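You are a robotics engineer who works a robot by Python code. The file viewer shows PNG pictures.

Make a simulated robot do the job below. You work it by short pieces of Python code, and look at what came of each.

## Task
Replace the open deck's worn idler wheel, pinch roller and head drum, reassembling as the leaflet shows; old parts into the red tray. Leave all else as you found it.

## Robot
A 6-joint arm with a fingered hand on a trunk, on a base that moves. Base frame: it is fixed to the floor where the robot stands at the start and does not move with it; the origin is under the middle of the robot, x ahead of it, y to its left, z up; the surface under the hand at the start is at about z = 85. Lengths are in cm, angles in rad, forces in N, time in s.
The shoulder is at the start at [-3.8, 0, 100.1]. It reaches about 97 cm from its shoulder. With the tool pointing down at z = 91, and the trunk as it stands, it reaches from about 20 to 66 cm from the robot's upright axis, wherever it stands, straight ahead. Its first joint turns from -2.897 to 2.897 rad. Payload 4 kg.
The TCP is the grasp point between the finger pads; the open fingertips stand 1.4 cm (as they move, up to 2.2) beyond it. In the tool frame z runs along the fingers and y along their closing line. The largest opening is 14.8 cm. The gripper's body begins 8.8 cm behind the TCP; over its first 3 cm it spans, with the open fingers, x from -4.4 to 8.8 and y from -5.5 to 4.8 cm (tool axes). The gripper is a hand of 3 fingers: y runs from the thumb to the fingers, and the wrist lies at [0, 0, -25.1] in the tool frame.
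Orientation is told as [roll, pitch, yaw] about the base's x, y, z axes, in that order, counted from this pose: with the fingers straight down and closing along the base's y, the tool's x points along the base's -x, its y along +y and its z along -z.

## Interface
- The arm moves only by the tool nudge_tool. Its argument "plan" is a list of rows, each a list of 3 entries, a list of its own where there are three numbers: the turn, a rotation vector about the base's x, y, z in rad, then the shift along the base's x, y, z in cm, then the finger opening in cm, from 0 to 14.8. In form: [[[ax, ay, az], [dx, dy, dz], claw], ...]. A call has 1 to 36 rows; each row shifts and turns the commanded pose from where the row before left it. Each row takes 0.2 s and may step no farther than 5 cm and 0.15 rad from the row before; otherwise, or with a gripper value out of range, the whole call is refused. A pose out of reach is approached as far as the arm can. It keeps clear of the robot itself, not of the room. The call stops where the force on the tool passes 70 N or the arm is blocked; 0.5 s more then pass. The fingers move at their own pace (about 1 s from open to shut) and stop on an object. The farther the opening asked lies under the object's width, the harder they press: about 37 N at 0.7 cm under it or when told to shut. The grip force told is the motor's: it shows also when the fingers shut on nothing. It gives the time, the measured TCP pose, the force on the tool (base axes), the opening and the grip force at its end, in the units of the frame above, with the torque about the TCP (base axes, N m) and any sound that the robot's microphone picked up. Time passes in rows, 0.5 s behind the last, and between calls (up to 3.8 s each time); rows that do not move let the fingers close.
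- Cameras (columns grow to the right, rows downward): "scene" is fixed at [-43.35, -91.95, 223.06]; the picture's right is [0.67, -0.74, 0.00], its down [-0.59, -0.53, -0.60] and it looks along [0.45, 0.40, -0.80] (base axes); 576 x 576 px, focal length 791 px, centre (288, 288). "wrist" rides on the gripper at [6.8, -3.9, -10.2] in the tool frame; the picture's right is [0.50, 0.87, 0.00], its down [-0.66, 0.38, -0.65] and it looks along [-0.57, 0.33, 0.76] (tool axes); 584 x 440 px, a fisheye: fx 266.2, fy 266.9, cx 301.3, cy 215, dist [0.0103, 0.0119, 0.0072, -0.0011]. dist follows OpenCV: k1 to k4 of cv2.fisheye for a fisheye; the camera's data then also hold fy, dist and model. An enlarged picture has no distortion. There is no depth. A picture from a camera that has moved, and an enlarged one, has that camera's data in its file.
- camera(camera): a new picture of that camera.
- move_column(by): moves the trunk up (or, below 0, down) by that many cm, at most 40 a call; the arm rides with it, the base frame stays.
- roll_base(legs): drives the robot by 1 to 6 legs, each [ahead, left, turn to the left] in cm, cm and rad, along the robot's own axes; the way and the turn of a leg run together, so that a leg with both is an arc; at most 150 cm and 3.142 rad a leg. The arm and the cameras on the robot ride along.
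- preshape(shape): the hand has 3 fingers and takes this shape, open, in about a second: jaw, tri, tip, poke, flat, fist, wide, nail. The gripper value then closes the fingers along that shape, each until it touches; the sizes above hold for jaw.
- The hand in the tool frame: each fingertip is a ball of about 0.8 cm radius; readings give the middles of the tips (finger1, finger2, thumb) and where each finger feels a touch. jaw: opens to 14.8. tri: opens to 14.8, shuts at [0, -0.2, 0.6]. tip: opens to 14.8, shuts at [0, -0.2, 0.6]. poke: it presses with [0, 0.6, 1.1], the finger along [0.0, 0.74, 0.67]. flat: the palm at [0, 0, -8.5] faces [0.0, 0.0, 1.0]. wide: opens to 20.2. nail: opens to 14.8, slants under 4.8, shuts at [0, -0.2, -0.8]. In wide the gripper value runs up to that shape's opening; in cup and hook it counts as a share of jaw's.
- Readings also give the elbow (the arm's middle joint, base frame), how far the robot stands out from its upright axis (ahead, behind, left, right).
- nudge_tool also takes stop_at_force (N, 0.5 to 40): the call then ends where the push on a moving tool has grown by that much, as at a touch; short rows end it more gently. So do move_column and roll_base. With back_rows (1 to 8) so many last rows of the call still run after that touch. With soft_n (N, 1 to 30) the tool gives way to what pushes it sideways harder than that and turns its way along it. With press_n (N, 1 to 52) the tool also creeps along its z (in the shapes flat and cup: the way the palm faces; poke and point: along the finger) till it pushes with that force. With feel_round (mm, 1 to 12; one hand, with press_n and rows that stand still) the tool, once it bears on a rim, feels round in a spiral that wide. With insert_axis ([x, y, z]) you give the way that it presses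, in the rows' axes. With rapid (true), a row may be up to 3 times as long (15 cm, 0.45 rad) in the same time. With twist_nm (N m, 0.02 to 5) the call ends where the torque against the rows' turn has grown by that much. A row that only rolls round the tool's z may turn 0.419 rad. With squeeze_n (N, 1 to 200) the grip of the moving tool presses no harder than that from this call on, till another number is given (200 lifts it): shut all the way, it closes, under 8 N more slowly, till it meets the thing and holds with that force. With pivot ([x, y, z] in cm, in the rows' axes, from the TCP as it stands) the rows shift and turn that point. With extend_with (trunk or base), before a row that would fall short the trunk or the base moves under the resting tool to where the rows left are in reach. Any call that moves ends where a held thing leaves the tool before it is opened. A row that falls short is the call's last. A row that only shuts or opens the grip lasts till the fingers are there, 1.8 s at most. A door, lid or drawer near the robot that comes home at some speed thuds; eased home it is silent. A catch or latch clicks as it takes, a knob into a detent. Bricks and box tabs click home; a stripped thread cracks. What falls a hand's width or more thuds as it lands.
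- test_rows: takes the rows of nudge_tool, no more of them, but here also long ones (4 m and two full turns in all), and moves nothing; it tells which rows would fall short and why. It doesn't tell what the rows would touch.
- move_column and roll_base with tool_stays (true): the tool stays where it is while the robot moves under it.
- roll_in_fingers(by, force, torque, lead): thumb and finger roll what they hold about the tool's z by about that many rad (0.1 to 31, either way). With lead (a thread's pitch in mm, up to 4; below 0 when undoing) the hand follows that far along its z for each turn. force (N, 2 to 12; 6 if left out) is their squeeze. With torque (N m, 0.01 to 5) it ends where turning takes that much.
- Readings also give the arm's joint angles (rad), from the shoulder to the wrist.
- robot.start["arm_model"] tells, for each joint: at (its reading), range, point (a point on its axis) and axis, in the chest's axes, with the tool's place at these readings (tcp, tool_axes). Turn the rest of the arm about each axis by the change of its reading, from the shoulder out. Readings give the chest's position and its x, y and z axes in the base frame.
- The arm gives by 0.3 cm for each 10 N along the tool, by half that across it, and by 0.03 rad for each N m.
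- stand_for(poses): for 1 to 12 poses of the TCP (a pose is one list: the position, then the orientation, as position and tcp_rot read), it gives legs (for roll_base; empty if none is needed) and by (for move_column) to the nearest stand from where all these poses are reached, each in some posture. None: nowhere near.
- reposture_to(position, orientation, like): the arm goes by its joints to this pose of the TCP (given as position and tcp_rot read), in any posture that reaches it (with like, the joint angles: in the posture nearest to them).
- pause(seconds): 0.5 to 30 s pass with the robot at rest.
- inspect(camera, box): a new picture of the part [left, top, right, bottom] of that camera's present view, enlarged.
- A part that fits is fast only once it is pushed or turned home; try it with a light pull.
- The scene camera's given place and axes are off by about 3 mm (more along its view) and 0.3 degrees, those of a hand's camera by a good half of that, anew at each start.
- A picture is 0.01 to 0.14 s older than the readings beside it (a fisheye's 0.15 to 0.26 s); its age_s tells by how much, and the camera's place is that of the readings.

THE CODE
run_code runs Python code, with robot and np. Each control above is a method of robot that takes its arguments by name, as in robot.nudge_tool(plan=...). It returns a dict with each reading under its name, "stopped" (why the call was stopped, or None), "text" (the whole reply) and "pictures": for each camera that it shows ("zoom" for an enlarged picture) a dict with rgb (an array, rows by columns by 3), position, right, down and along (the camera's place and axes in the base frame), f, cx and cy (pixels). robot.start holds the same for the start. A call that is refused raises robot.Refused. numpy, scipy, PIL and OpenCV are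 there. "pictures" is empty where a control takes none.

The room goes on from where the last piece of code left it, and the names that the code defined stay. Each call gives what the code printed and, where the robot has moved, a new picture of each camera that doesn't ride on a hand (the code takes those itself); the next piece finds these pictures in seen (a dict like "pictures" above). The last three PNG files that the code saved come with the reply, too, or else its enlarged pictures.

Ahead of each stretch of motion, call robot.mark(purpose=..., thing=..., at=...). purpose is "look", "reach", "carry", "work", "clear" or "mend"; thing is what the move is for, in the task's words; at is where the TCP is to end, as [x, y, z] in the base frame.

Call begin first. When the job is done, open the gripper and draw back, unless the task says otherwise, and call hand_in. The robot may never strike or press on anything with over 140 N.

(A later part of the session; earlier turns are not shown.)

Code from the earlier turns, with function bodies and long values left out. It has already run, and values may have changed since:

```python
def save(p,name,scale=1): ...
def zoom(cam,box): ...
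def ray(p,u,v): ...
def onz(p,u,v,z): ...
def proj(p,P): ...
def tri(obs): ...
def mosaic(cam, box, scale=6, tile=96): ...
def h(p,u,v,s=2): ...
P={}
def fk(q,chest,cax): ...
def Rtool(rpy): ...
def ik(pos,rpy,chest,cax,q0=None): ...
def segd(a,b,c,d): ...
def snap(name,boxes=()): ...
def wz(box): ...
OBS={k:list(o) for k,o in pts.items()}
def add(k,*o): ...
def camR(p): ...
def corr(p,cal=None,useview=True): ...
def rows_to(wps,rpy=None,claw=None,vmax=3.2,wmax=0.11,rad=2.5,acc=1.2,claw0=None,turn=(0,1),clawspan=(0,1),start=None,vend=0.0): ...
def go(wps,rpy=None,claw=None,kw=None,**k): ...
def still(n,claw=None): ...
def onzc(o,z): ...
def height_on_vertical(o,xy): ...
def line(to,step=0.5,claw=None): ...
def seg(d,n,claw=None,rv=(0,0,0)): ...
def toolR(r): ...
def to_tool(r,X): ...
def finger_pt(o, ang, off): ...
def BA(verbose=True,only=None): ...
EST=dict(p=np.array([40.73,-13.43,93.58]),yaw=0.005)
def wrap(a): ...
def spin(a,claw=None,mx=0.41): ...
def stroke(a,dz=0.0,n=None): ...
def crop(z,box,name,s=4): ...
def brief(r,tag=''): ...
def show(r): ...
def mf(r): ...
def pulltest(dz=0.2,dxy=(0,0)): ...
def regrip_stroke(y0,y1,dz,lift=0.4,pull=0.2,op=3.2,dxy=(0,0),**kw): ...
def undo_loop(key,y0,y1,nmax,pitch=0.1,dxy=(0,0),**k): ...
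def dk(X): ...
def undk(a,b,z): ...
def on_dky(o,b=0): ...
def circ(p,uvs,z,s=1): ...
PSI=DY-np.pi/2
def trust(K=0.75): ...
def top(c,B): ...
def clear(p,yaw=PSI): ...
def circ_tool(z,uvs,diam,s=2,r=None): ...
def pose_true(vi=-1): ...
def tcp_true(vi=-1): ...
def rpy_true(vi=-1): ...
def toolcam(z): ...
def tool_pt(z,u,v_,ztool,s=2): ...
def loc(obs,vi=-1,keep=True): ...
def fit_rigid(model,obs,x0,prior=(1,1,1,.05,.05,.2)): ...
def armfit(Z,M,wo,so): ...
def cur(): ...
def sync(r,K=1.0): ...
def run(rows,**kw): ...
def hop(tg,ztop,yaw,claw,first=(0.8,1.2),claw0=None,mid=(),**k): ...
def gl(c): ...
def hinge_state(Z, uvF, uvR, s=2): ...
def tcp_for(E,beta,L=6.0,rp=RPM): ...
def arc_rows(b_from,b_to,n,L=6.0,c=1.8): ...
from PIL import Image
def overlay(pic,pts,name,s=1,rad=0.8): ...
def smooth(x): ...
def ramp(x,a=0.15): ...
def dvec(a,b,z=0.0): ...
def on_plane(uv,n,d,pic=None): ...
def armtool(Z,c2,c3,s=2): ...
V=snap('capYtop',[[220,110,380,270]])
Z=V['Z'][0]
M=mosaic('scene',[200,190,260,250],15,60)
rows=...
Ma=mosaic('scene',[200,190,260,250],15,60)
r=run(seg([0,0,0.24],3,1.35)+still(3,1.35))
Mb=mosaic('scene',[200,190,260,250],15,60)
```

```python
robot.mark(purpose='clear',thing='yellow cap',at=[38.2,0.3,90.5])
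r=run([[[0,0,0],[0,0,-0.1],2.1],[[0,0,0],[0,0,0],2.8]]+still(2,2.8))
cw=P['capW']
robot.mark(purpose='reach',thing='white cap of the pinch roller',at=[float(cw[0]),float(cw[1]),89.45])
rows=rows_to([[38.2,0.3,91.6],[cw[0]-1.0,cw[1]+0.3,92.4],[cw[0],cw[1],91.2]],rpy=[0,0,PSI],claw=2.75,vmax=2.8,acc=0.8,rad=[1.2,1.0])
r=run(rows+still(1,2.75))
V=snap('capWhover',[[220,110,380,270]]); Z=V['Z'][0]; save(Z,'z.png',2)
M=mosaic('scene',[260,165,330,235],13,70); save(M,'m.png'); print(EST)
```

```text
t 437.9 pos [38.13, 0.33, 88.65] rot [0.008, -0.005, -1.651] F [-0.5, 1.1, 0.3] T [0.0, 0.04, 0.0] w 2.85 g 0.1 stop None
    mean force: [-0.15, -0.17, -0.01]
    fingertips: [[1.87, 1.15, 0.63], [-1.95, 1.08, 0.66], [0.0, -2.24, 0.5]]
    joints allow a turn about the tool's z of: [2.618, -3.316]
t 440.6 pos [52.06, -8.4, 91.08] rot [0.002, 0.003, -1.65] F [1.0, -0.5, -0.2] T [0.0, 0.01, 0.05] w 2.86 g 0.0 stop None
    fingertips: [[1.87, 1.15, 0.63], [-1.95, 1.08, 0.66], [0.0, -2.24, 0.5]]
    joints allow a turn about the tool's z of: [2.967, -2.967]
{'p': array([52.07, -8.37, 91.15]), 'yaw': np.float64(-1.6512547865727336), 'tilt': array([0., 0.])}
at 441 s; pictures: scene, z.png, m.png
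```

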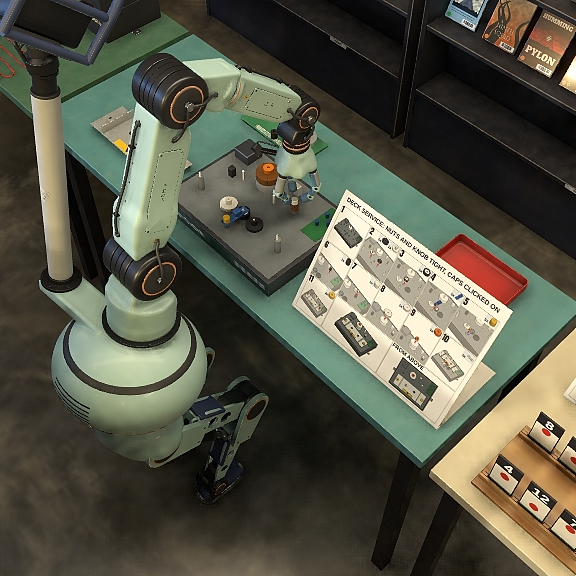

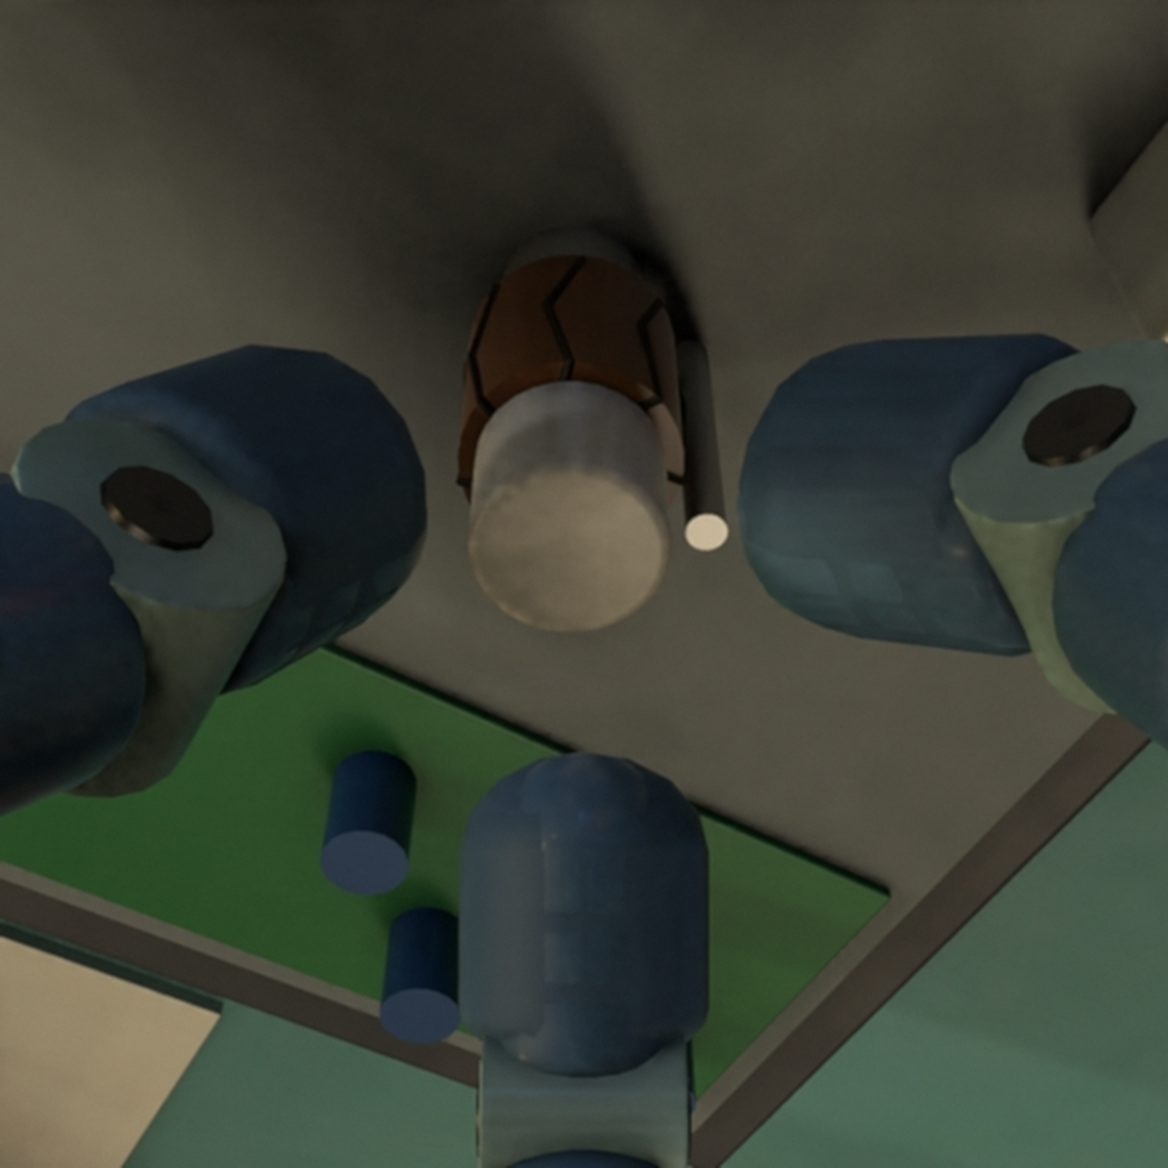

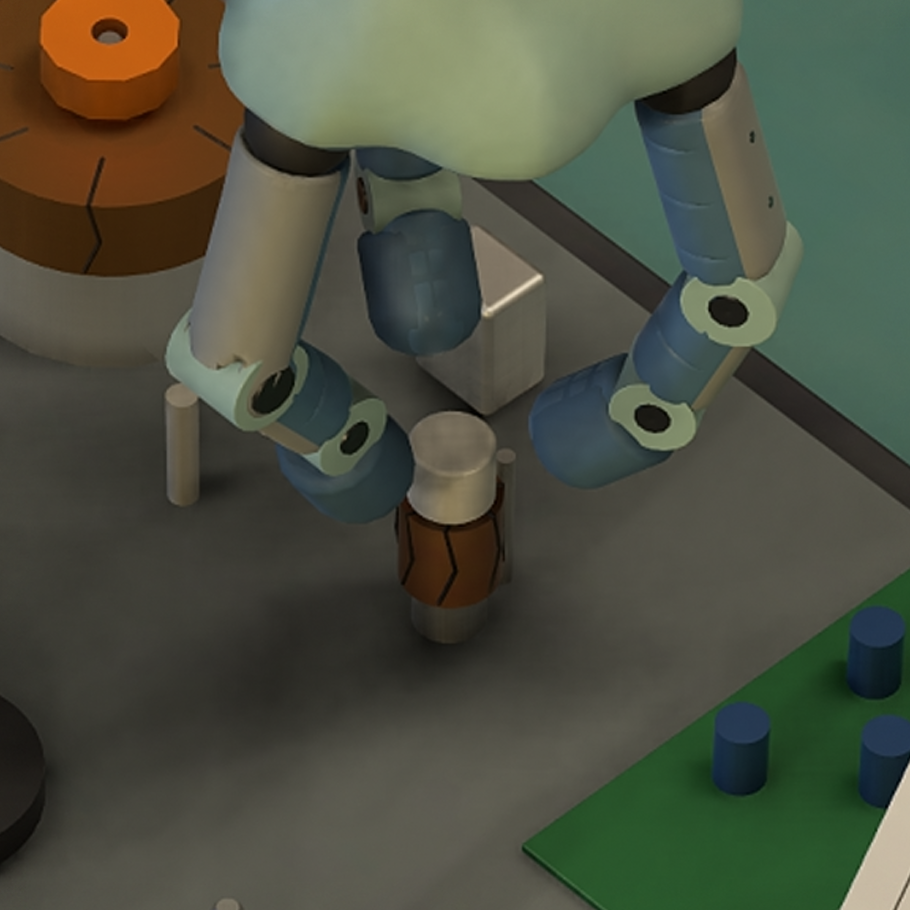

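```python
MREF_W=M; ZREF_W=Z
c_=tool_pt(Z,568,549,1.52); print(c_)
t,R=pose_true(); dl=R@np.array([c_[0]+0.05,c_[1]+0.05,0]); dl[2]=0; print(dl)
rows=seg(dl+np.array([0,0,-1.6]),4,2.75)+still(1,2.2)+still(2,1.7)+still(2,1.2)+still(3,0.7)
r=run(rows,squeeze_n=18)
V=snap('capWgrip',[[220,110,380,270]]); save(V['Z'][0],'z0.png',1)
robot.mark(purpose='work',thing='white cap: pull it off',at=[float(cw[0]),float(cw[1]),90.2])
r=run(seg([0,0,0.7],7,0.7)+still(1,0.7))
V=snap('capWpull',[[220,110,380,270]]); Z=V['Z'][0]; save(Z,'z.png',2)
M=mosaic('scene',[260,165,330,235],13,70); save(M,'m.png'); print(EST)
```

```text
[-0.04 -0.03  1.52]
[0.02 0.01 0.  ]
t 444.3 pos [52.18, -8.42, 89.43] rot [0.002, 0.003, -1.65] F [-1.0, -0.6, -0.6] T [-0.04, 0.04, -0.01] w 2.07 g 17.9 stop None
    mean force: [-0.08, -0.6, 0.06]
    fingertips: [[1.06, 0.67, 0.25], [-1.0, 0.63, 0.33], [0.0, -1.4, 0.48]]
    touch: [[0.73, 0.33, 0.29], [-0.59, 0.28, 0.25], [0.15, -0.92, 0.36]]
    joints allow a turn about the tool's z of: [2.967, -2.967]
t 446.7 pos [52.01, -8.46, 90.16] rot [0.002, 0.003, -1.65] F [-0.2, 0.0, -0.3] T [0.01, 0.01, -0.02] w 1.96 g 18.3 stop None
    fingertips: [[1.16, 0.58, 0.4], [-0.88, 0.47, 0.32], [0.0, -1.4, 0.48]]
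    touch: [[0.62, 0.22, 0.32], [-0.44, 0.32, 0.24], [0.14, -0.97, 0.23]]
    joints allow a turn about the tool's z of: [2.967, -2.967]
    heard: pop
{'p': array([52.08, -8.41, 90.19]), 'yaw': np.float64(-1.6504517231661842), 'tilt': array([0., 0.])}
at 447 s; pictures: scene, z0.png, z.png, m.png
```

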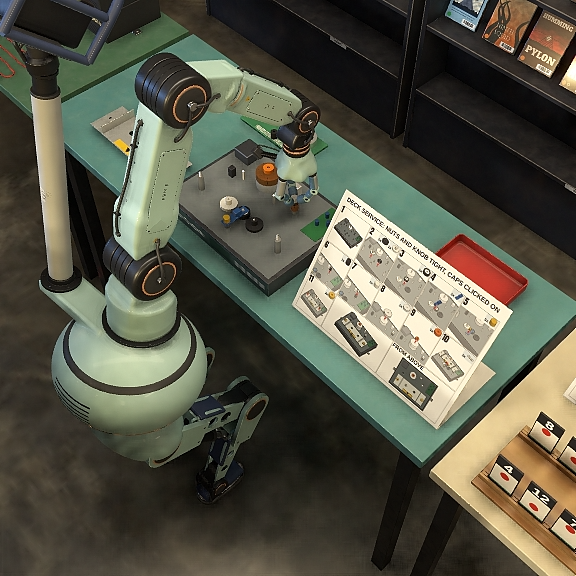

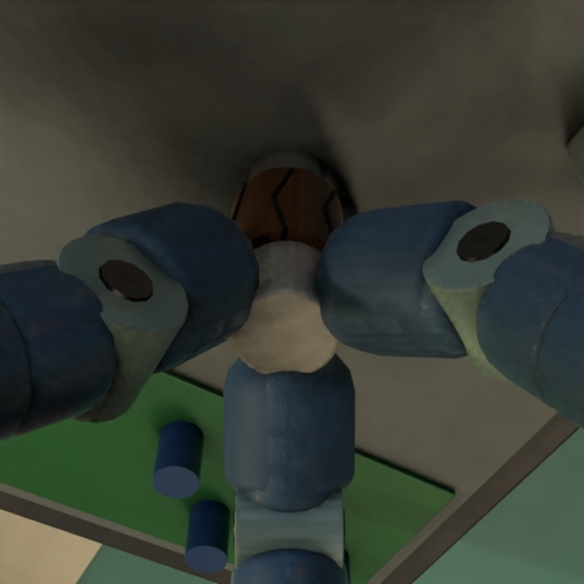

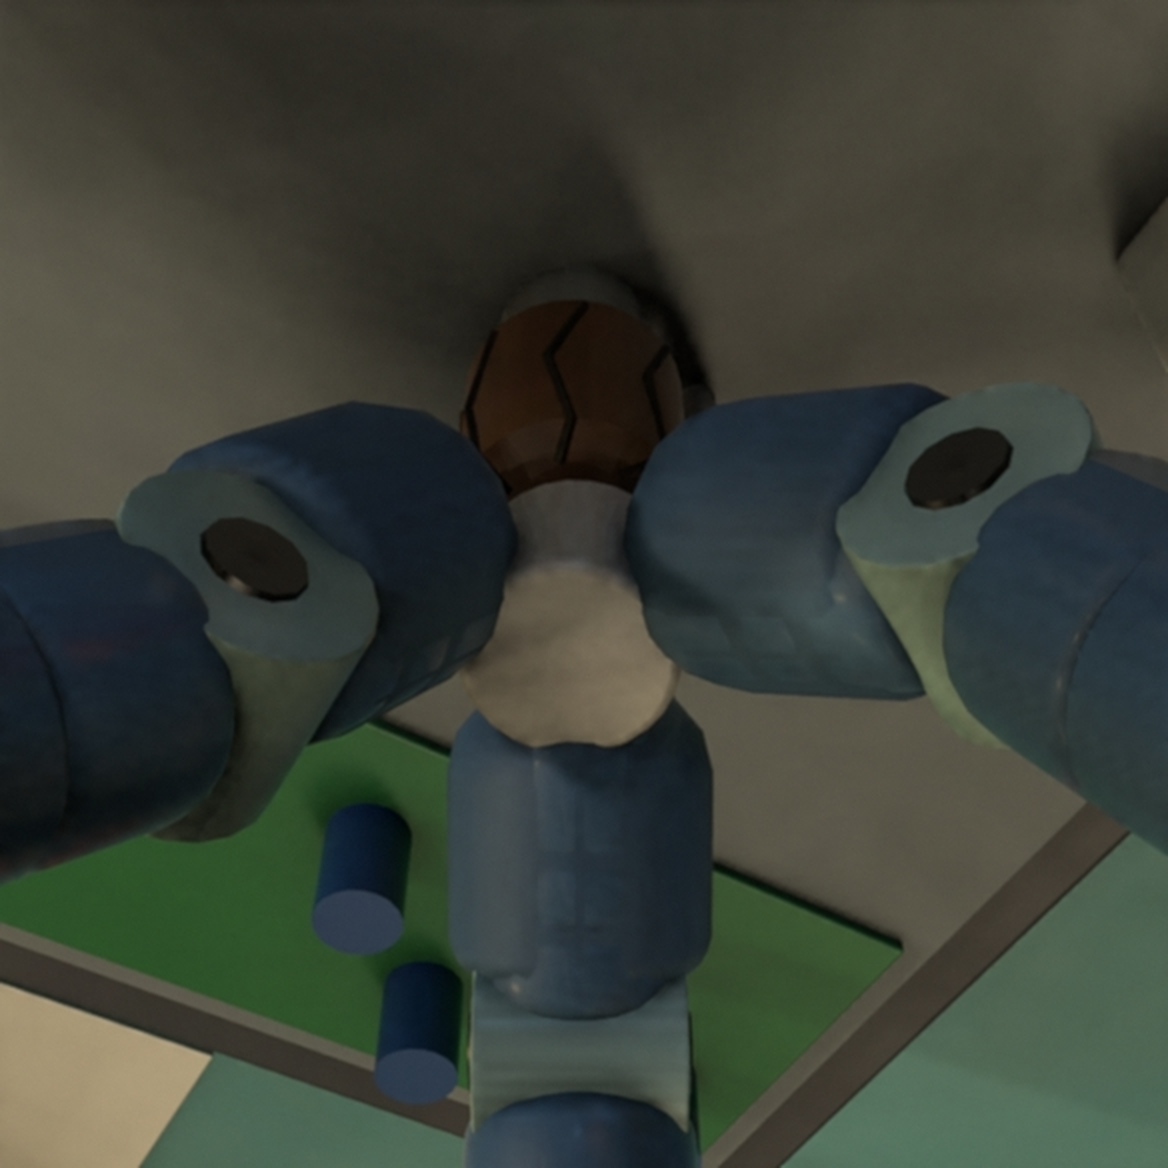

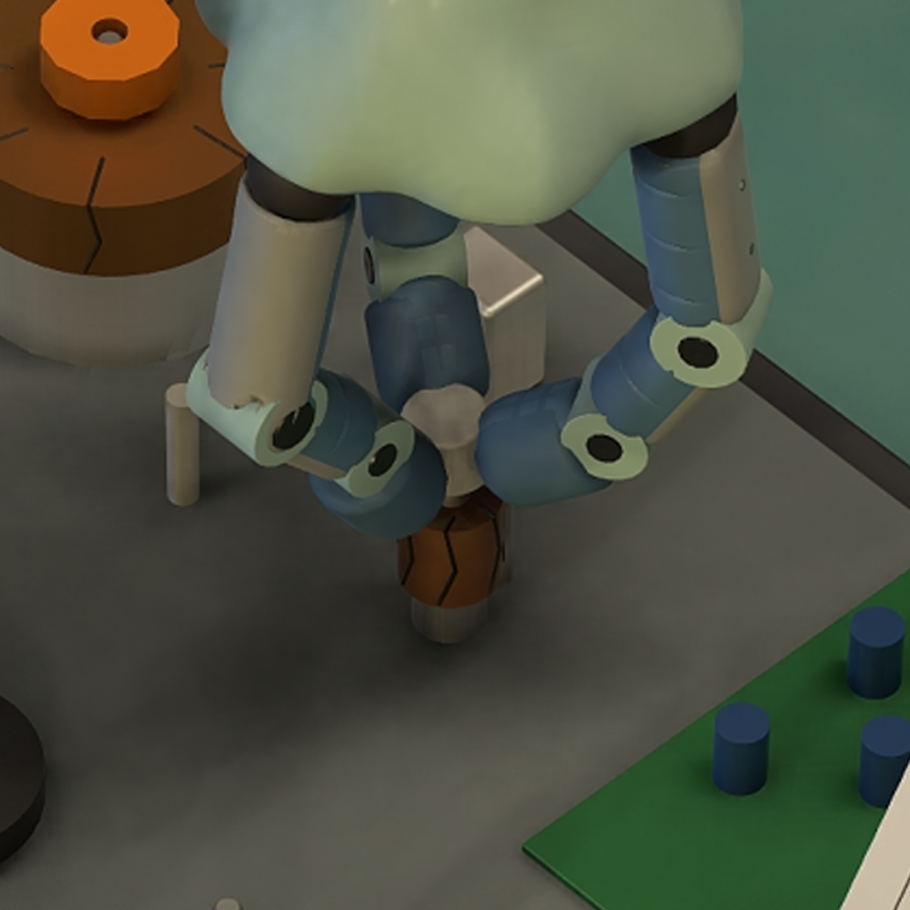

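```python
r=run(still(4,1.2),squeeze_n=4)
assert 'touch' in r['text'] and r['grasp_force']>2
pk=np.array(undk(5.8,-7.8,86.9)); print(pk)
robot.mark(purpose='carry',thing='white cap: park it on the deck floor',at=[float(pk[0]),float(pk[1]),86.5])
p0=cur()[0]
rows=seg([0,0,0.4],1,1.2)+rows_to([[p0[0],p0[1],91.6],[pk[0],pk[1],91.4],pk],rpy=[0,0,PSI],claw=1.2,vmax=1.4,acc=0.45,rad=[0.6,1.5],start=(p0+np.array([0,0,0.4]),cur()[1]))
r=run(rows)
V=snap('capWlow',[[220,110,380,270]]); save(V['Z'][0],'z0.png',1)
if not r['stopped']:
    r=run(seg([0,0,-0.6],7,1.2),stop_at_force=2.5)
V=snap('capWdown',[[220,110,380,270]]); Z=V['Z'][0]; save(Z,'z.png',2)
M=mosaic('scene',[250,180,320,250],13,70); save(M,'m.png'); print(EST)
```

```text
t 448.0 pos [52.01, -8.45, 90.16] rot [0.002, 0.003, -1.65] F [-0.4, 0.3, 0.2] T [0.0, 0.0, 0.02] w 1.88 g 3.2 stop None
    mean force: [0.09, -0.17, -0.05]
    fingertips: [[1.16, 0.58, 0.4], [-1.18, 0.69, 0.42], [-0.03, -1.56, 0.47]]
    touch: [[0.65, 0.28, 0.34], [-0.56, 0.39, 0.39], [0.12, -0.92, 0.47]]
    joints allow a turn about the tool's z of: [2.967, -2.967]
[46.89 -8.27 86.9 ]
t 450.9 pos [46.8, -8.22, 86.96] rot [0.002, 0.003, -1.65] F [0.2, -0.3, 0.2] T [0.01, 0.04, 0.03] w 1.87 g 3.0 stop None
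    fingertips: [[1.16, 0.58, 0.4], [-1.14, 0.71, 0.52], [-0.03, -1.56, 0.47]]
    touch: [[0.66, 0.3, 0.46], [-0.63, 0.39, 0.5], [0.1, -0.88, 0.43]]
    joints allow a turn about the tool's z of: [2.967, -2.967]
t 453.2 pos [46.82, -8.14, 86.43] rot [0.002, 0.003, -1.65] F [-0.4, 0.1, 0.9] T [0.01, 0.01, 0.04] w 1.66 g 3.6 stop stopped in row 7: the force on the tool changed by as much as was asked; the commanded pose now lies on the row's line, as far along as the tool got
    fingertips: [[1.19, 0.65, 0.53], [-1.24, 0.63, 0.56], [0.06, -1.51, 0.49]]
    touch: [[0.66, 0.25, 0.4], [-0.6, 0.38, 0.37], [0.09, -0.9, 0.5]]
    joints allow a turn about the tool's z of: [2.967, -2.967]
    stopped in row 7: the force on the tool changed by as much as was asked; the commanded pose now lies on the row's line, as far along as the tool got
{'p': array([46.82, -8.14, 86.43]), 'yaw': np.float64(-1.65), 'tilt': array([0., 0.])}
at 453 s; pictures: scene, z0.png, z.png, m.png
```

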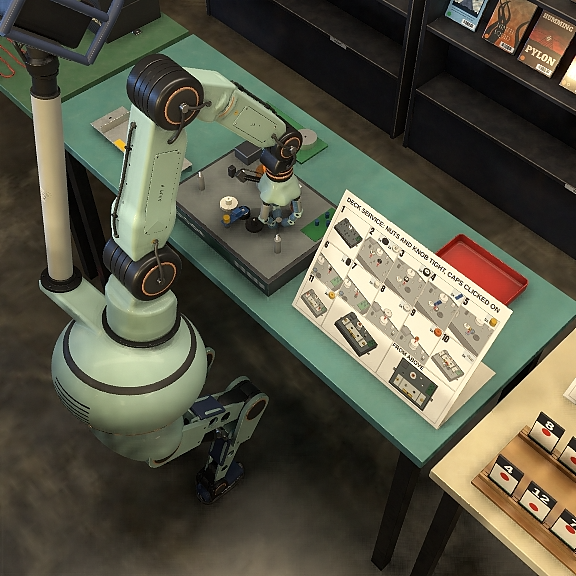

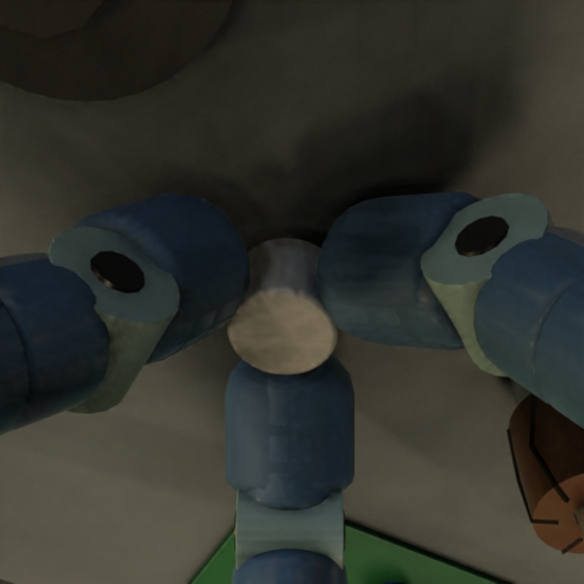

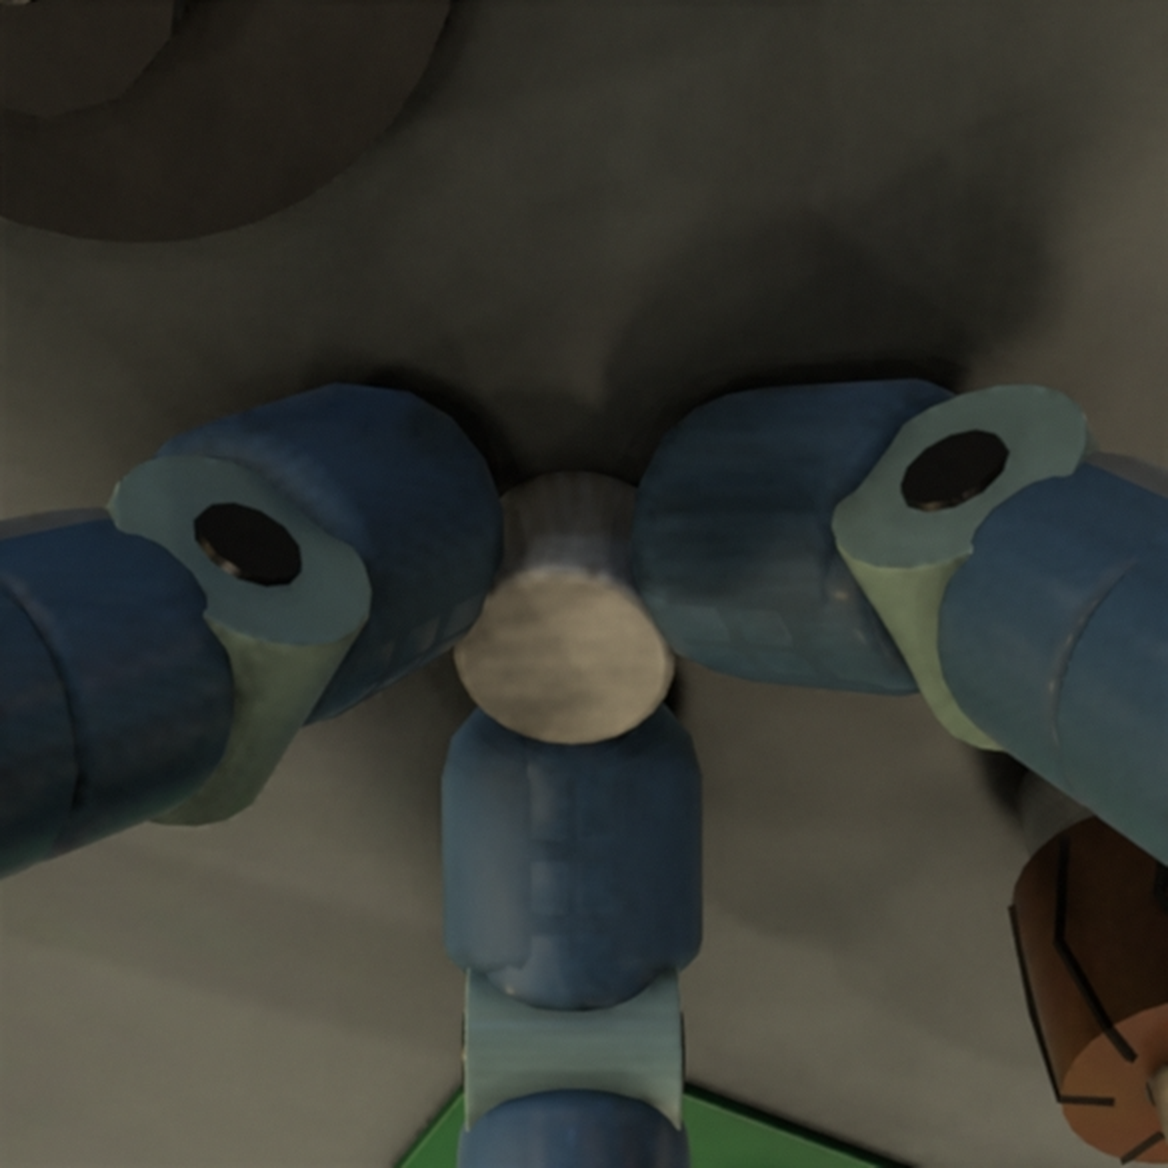

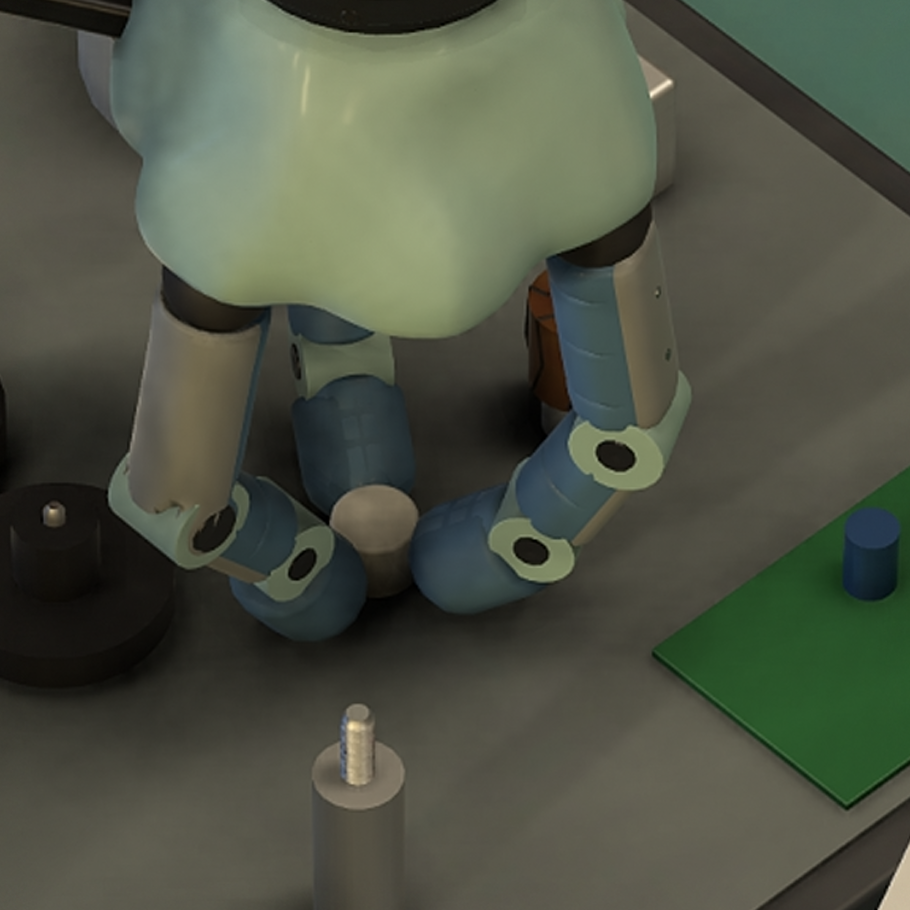

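```python
robot.mark(purpose='clear',thing='white cap',at=[46.8,-8.2,88.5])
r=run([[[0,0,0],[0,0,0.05],2.1],[[0,0,0],[0,0,0.15],2.9]]+still(3,2.9))
assert 'touch' not in r['text']
robot.mark(purpose='reach',thing='worn pinch roller',at=[float(cw[0]),float(cw[1]),88.2])
p0=cur()[0]
rows=seg([0,0,0.7],1,2.9)+rows_to([[p0[0],p0[1],91.6],[cw[0],cw[1],91.7],[cw[0],cw[1],90.4]],rpy=[0,0,PSI],claw=2.9,vmax=2.0,acc=0.7,rad=[1.0,0.6],start=(p0+np.array([0,0,0.7]),cur()[1]))
r=run(rows+still(1,2.9))
V=snap('rollhover',[[220,110,380,270]]); Z=V['Z'][0]; save(Z,'z.png',2)
M=mosaic('scene',[260,165,330,235],13,70); save(M,'m.png'); print(EST)
```

```text
t 454.7 pos [46.97, -8.12, 86.69] rot [0.002, 0.003, -1.65] F [-0.2, -0.4, 0.4] T [-0.03, 0.0, 0.02] w 2.97 g 0.0 stop None
    mean force: [0.15, -0.28, -0.01]
    fingertips: [[1.9, 0.99, 0.58], [-1.82, 1.17, 0.62], [-0.01, -2.2, 0.49]]
    joints allow a turn about the tool's z of: [2.967, -2.967]
t 457.0 pos [52.05, -8.47, 90.33] rot [-0.003, 0.0, -1.655] F [0.4, -0.6, -0.1] T [-0.05, 0.01, 0.0] w 2.98 g 0.0 stop None
    fingertips: [[1.9, 0.99, 0.58], [-1.82, 1.17, 0.62], [-0.01, -2.2, 0.49]]
    joints allow a turn about the tool's z of: [2.967, -2.967]
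{'p': array([52.06, -8.4 , 90.37]), 'yaw': np.float64(-1.6532409899937248), 'tilt': array([-0.,  0.])}
at 457 s; pictures: scene, z.png, m.png
```

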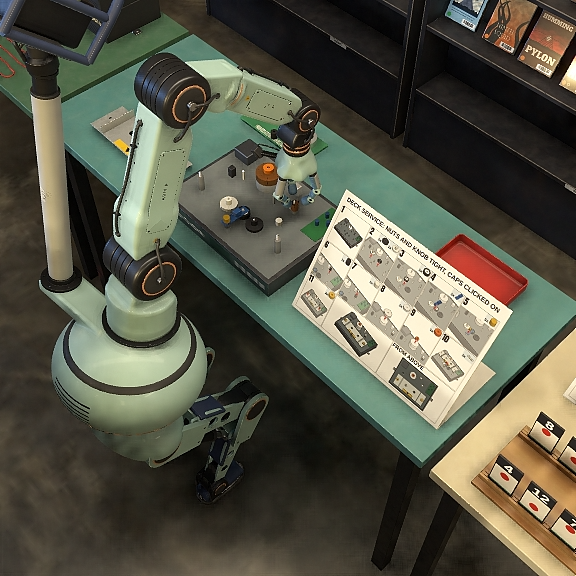

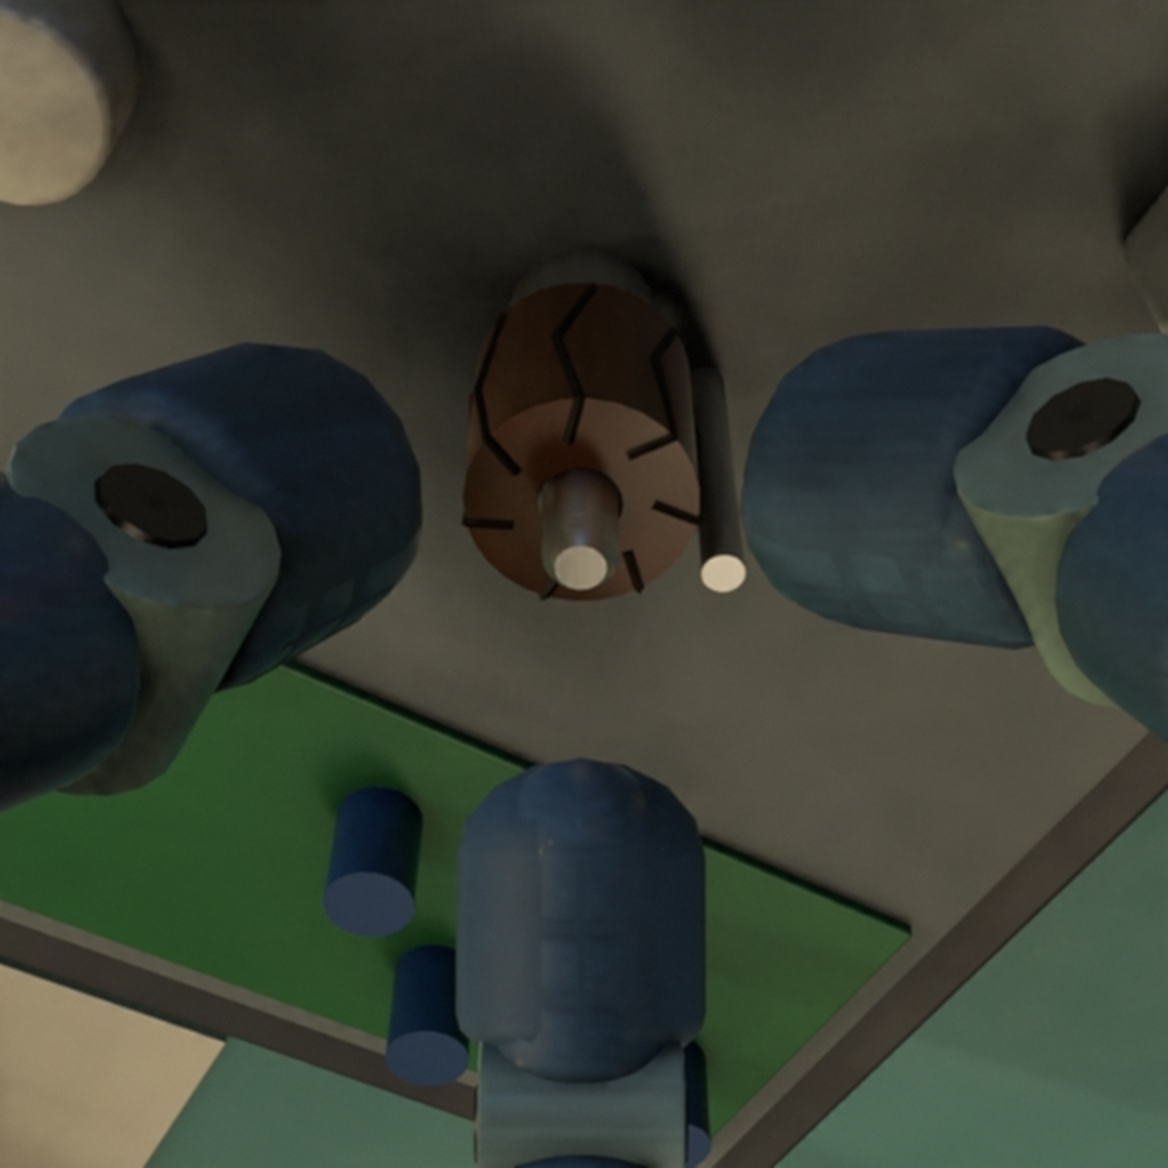

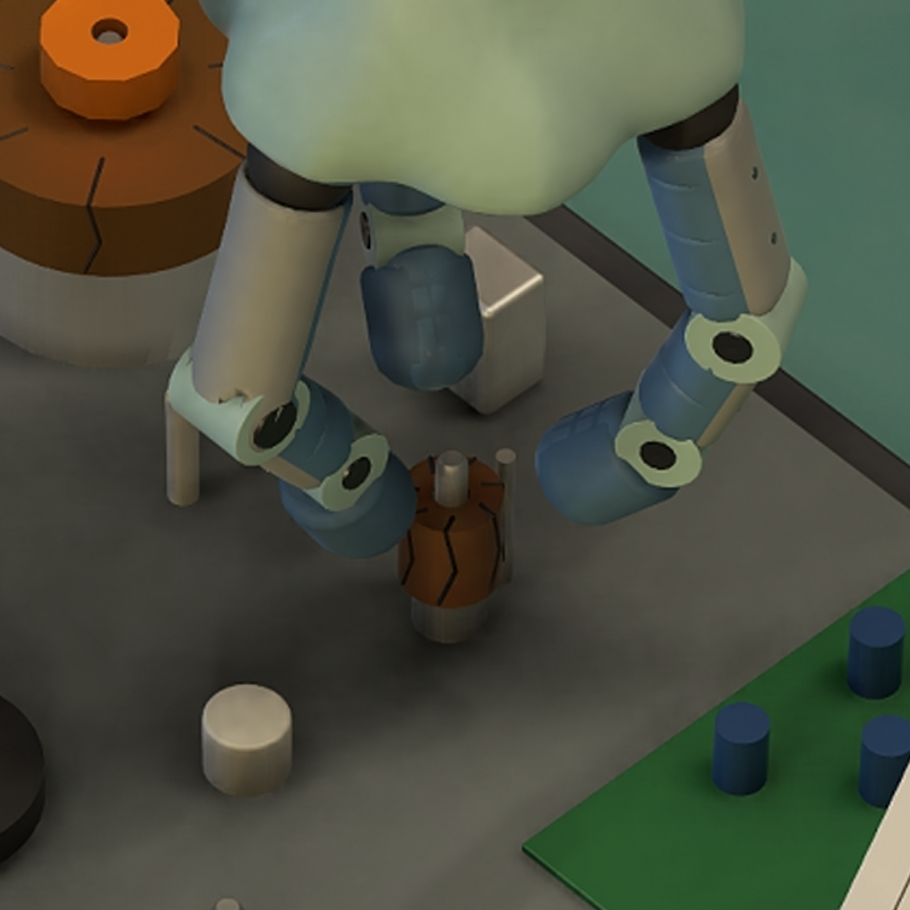

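```python
t,R=loc([('capstan',h(Z,723,573)),('cap1',h(Z,369,903)),('cap2',h(Z,428,1058))],keep=True)
P['rollpin']=tri([h(Z,581,567),(M,452,459)])[0]; print('pin',P['rollpin'],height_on_vertical((M,452,459),cw[:2]),'roller top',tri([h(Z,581,500),(M,452,494)]))
P['capWpark']=onzc((M,246,716),86.4); print(P['capWpark'])
print('head',[np.round(onzc((M,u,v),88.0),2) for u,v in [(488,316),(543,278),(478,228)]],onzc((M,488,413),85.2))
ZREF_R=Z; MREF_R=M
c_=tool_pt(Z,581,567,t[2]-P['rollpin'][2]); print(c_)
dl=R@np.array([c_[0],c_[1]+0.02,0]); dl[2]=0; print(dl)
assert np.linalg.norm(dl)<0.3
r=run(seg(dl+np.array([0,0,-2.1]),5,2.9),stop_at_force=3)
r=run(still(2,2.4)+still(2,2.0)+still(3,1.5),squeeze_n=4)
robot.mark(purpose='carry',thing='worn pinch roller to the red tray',at=[68.0,-43.2,82.3])
r=run(seg([0,0,0.3],1,1.5)+seg([0,0,3.2],6,1.5)+still(1,1.5))
V=snap('rollup',[[220,110,380,270]]); Z=V['Z'][0]; save(Z,'z.png',2)
M=mosaic('scene',[260,165,330,235],13,70); save(M,'m.png'); print(EST)
```

```text
loc [52.13 -8.44 90.26] rpy [   -1.49    -1.5  -1654.63] res [0.03 0.06 2.39]
pin [51.95 -8.27 89.2 ] [52.08 -8.36 89.24] roller top (array([51.95, -8.27, 88.27]), [0.0977540223404564, 0.09775402234044751])
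[46.95 -8.06 86.4 ]
head [array([56.06, -5.7 , 88.  ]), array([57.45, -5.8 , 88.  ]), array([57.6 , -4.07, 88.  ])] [56.26 -5.56 85.2 ]
[ 0.13 -0.01  1.07]
[0.02 0.13 0.  ]
t 458.4 pos [52.26, -8.28, 88.1] rot [-0.003, 0.0, -1.655] F [-0.4, 0.0, -1.5] T [0.0, 0.01, 0.0] w 2.98 g 0.1 stop None
    fingertips: [[1.9, 0.99, 0.58], [-1.82, 1.17, 0.62], [-0.01, -2.2, 0.49]]
    joints allow a turn about the tool's z of: [2.967, -2.967]
t 460.4 pos [52.25, -8.28, 88.13] rot [-0.003, 0.0, -1.655] F [-0.7, -0.2, 0.7] T [-0.01, -0.02, 0.0] w 2.21 g 2.9 stop None
    mean force: [-0.16, -0.14, 0.17]
    fingertips: [[1.3, 0.79, 0.41], [-1.4, 0.92, 0.37], [-0.05, -1.74, 0.46]]
    touch: [[0.56, 0.47, 0.5], [-0.74, 0.52, 0.45], [-0.09, -1.15, 0.41]]
    joints allow a turn about the tool's z of: [2.967, -2.967]
t 462.2 pos [51.99, -8.34, 91.7] rot [-0.003, 0.0, -1.655] F [0.3, -0.9, 1.0] T [0.01, -0.04, -0.02] w 2.18 g 3.4 stop None
    fingertips: [[1.28, 0.68, 0.42], [-1.31, 0.8, 0.51], [-0.01, -1.74, 0.49]]
    touch: [[0.63, 0.45, 0.49], [-0.84, 0.5, 0.45], [-0.08, -0.98, 0.48]]
    joints allow a turn about the tool's z of: [2.967, -2.967]
{'p': array([52.11, -8.3 , 91.68]), 'yaw': np.float64(-1.6546200538386444), 'tilt': array([-0.,  0.])}
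at 462 s; pictures: scene, z.png, m.png
```

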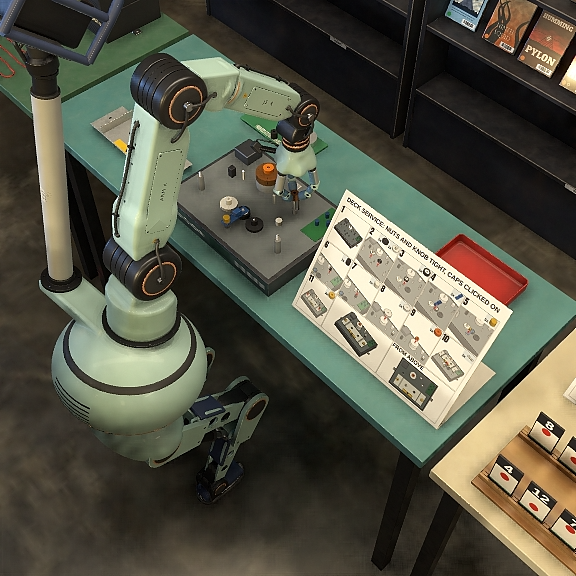

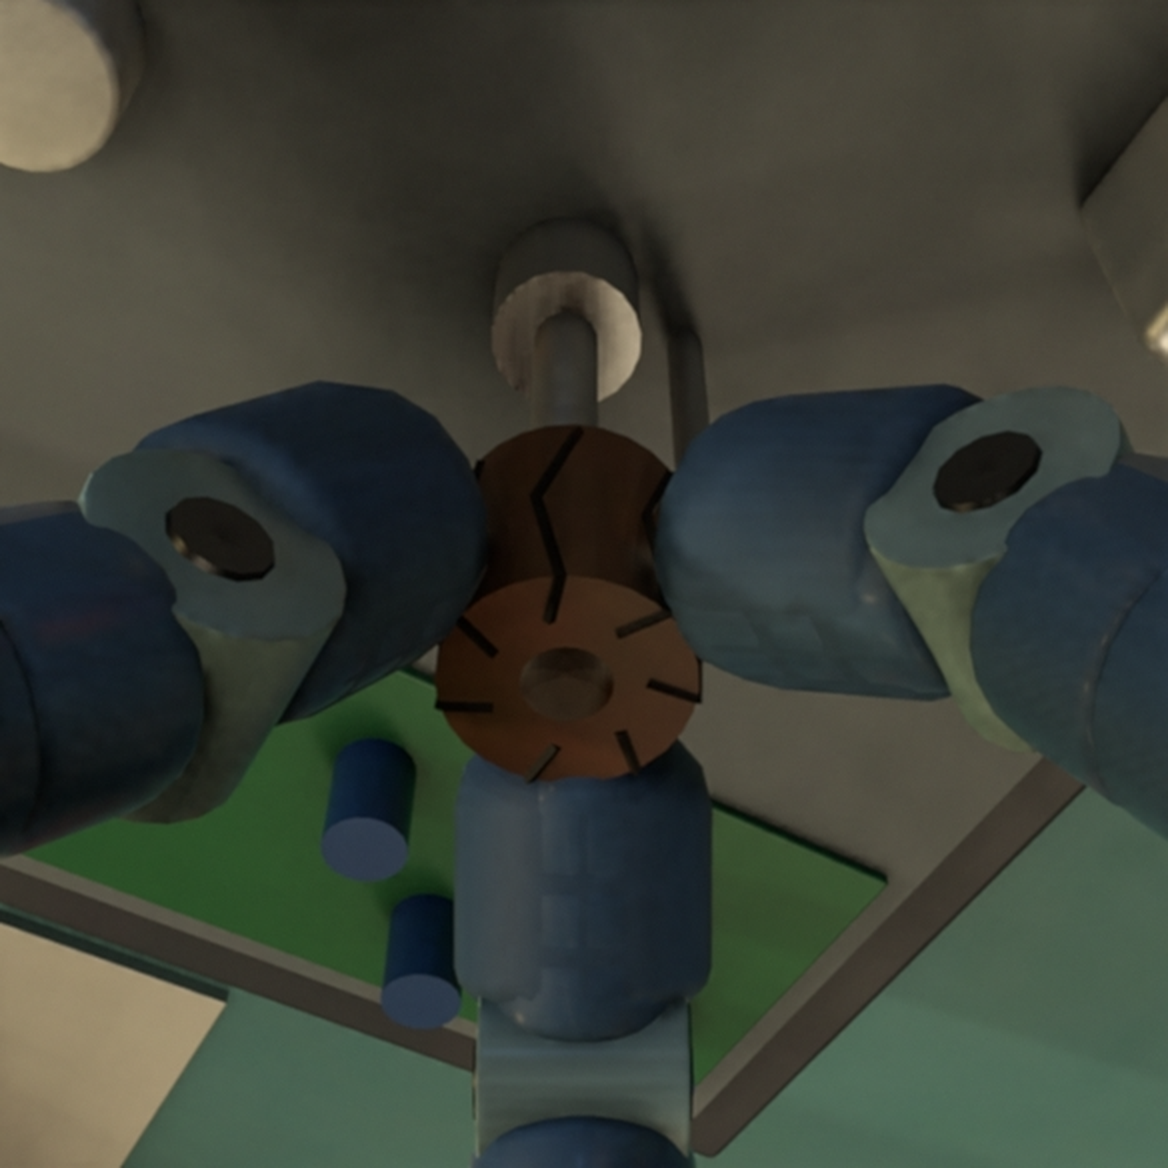

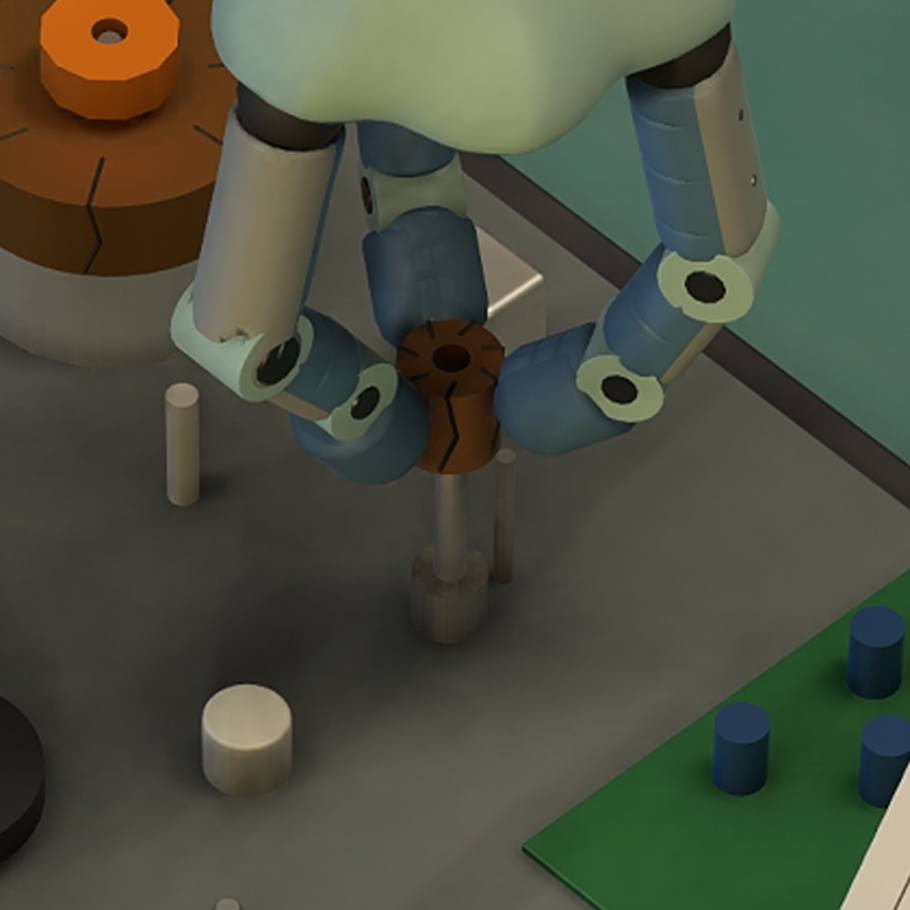

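```python
OBS['cap2'].pop()
ZREF_R2=Z; MREF_R2=M
for p_,y_ in [((64.4,-44.2,82.0),-2.44),((68.5,-43.4,82.2),-2.44),((68.0,-43.2,82.2),-2.44),((65.5,-49.2,82.2),-2.44),((70,-45,82.2),-2.44),((65,-50,82.2),-2.44)]:
    print(p_,clear(np.array(p_),y_))
for tg in [(68.3,-43.3,82.2),(65.5,-49.5,82.0),(70,-45.2,82.0)]:
    rows=rows_to([[64.5,-14,93.0],[tg[0],tg[1],89],tg],rpy=[0,0,-2.44],claw=1.5,vmax=3.5,rad=[9,4])
    print(tg,len(rows),robot.test_rows(plan=rows)['text'][:420])
M=mosaic('scene',[420,220,540,340],7,60); save(M,'m.png')
```

```text
(64.4, -44.2, 82.0) [ 64.4 -44.2  82. ] q3 0.98 q6 0.16 err 0.00 fore 8.4 upper 15.5 hand 16.5 elbow [ 38.8  -22.88 117.06]
(68.5, -43.4, 82.2) [ 68.5 -43.4  82.2] q3 0.72 q6 0.23 err 0.00 fore 7.5 upper 11.2 hand 20.5 elbow [ 40.79 -23.15 112.89]
(68.0, -43.2, 82.2) [ 68.  -43.2  82.2] q3 0.78 q6 0.22 err 0.00 fore 7.9 upper 12.1 hand 20.0 elbow [ 40.53 -22.9  113.82]
(65.5, -49.2, 82.2) [ 65.5 -49.2  82.2] q3 0.59 q6 0.14 err 0.00 fore 5.5 upper 10.9 hand 18.0 elbow [ 39.41 -26.43 110.48]
(70, -45, 82.2) [ 70.  -45.   82.2] q3 0.37 q6 0.24 err 0.00 fore 3.5 upper 7.9 hand 22.1 elbow [ 41.63 -24.88 106.71]
(65, -50, 82.2) [ 65.  -50.   82.2] q3 0.57 q6 0.13 err 0.00 fore 5.2 upper 11.0 hand 17.6 elbow [ 39.16 -26.89 110.13]
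(68.3, -43.3, 82.2) 17 every row is in reach
fingertips at the last pose, as now bent (base frame): [[69.8, -43.0, 81.9], [67.9, -44.7, 81.8], [67.2, -42.0, 81.8]]
(65.5, -49.5, 82.0) 19 every row is in reach
fingertips at the last pose, as now bent (base frame): [[67.0, -49.2, 81.7], [65.0, -51.0, 81.6], [64.4, -48.2, 81.6]]
(70, -45.2, 82.0) 18 would fall short: row 15 (row 15: the arm is stretched; short by 1.1 cm and 0.017 rad; another posture of the arm reaches the last pose; with extend_with the robot looks for a place from which the rows are in reach)
fingertips at the last pose, as now bent (base frame): [[71.5, -44.9, 81.7], [69.6, -46.6, 81.6], [68.9, -43.9, 81.6]]
at 462 s; pictures: scene, m.png
```

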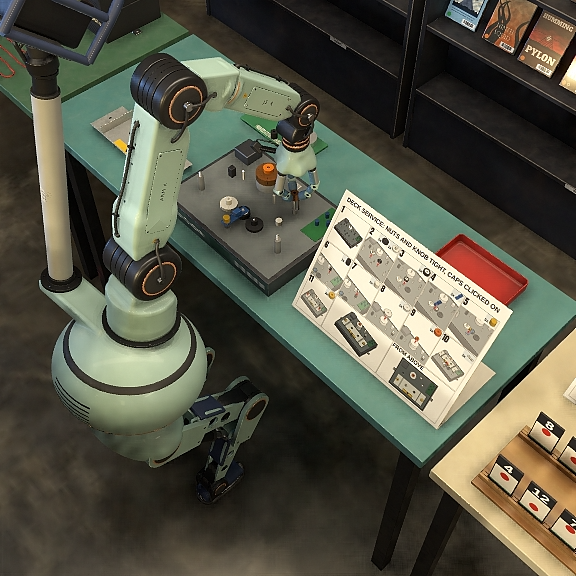

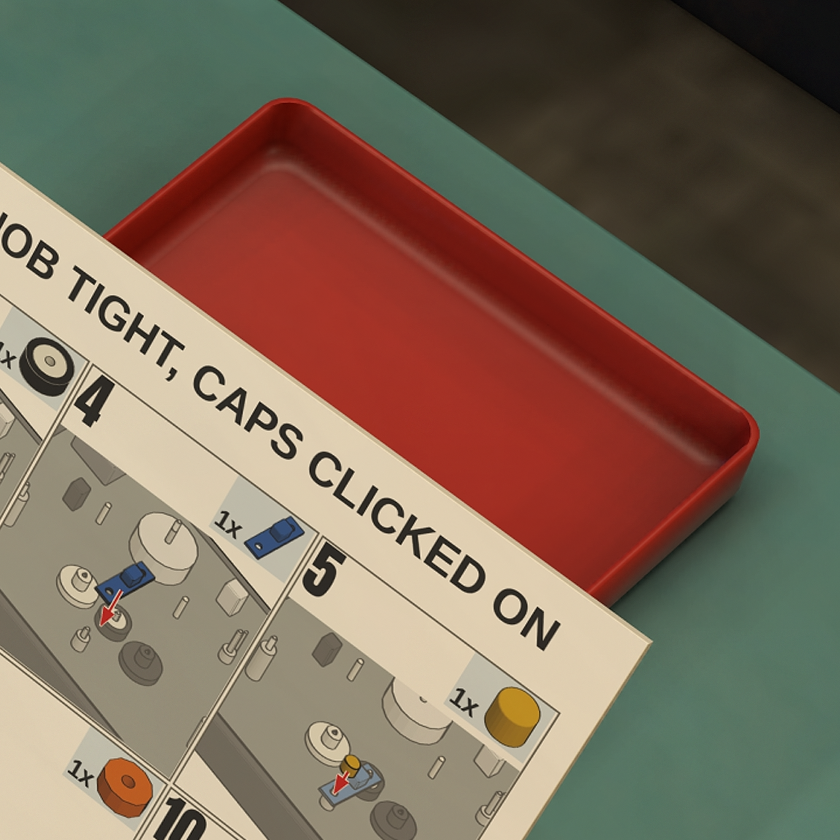

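```python
p0=cur()[0]
rows=rows_to([[p0[0]+0.5,p0[1],93.5],[65.5,-14,94.0],[68.5,-43.4,90],[68.5,-43.4,83.0]],rpy=[0,0,-2.15],claw=1.5,vmax=3.2,acc=0.6,rad=[1.0,9,4.0])
print(len(rows))
r=run(rows)
V=snap('rolltray',[[200,90,400,290]]); Z=V['Z'][0]; save(Z,'z0.png',1)
if not r['stopped']:
    r=run(seg([0,0,-1.1],9,1.5),stop_at_force=2.0)
V=snap('rolltray2',[[200,90,400,290]]); Z=V['Z'][0]; save(Z,'z.png',2)
```

```text
21
t 466.8 pos [68.66, -43.49, 82.97] rot [0.002, -0.003, -2.155] F [0.6, -0.1, -0.1] T [0.0, -0.03, -0.02] w 2.12 g 3.8 stop None
    fingertips: [[1.29, 0.77, 0.52], [-1.31, 0.8, 0.51], [-0.01, -1.74, 0.49]]
    touch: [[0.73, 0.6, 0.47], [-0.62, 0.52, 0.48], [-0.12, -1.01, 0.53]]
    joints allow a turn about the tool's z of: [2.967, -2.793]
t 468.8 pos [68.55, -43.42, 82.47] rot [0.002, -0.003, -2.155] F [-0.3, -0.8, 0.8] T [0.0, 0.01, 0.01] w 2.03 g 4.0 stop stopped in row 8: the force on the tool changed by as much as was asked; the commanded pose now lies on the row's line, as far along as the tool got
    fingertips: [[1.29, 0.77, 0.52], [-1.31, 0.8, 0.51], [-0.02, -1.55, 0.51]]
    touch: [[0.63, 0.66, 0.53], [-0.82, 0.58, 0.48], [-0.1, -0.97, 0.5]]
    joints allow a turn about the tool's z of: [2.967, -2.793]
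    stopped in row 8: the force on the tool changed by as much as was asked; the commanded pose now lies on the row's line, as far along as the tool got
at 469 s; pictures: scene, z0.png, z.png
```

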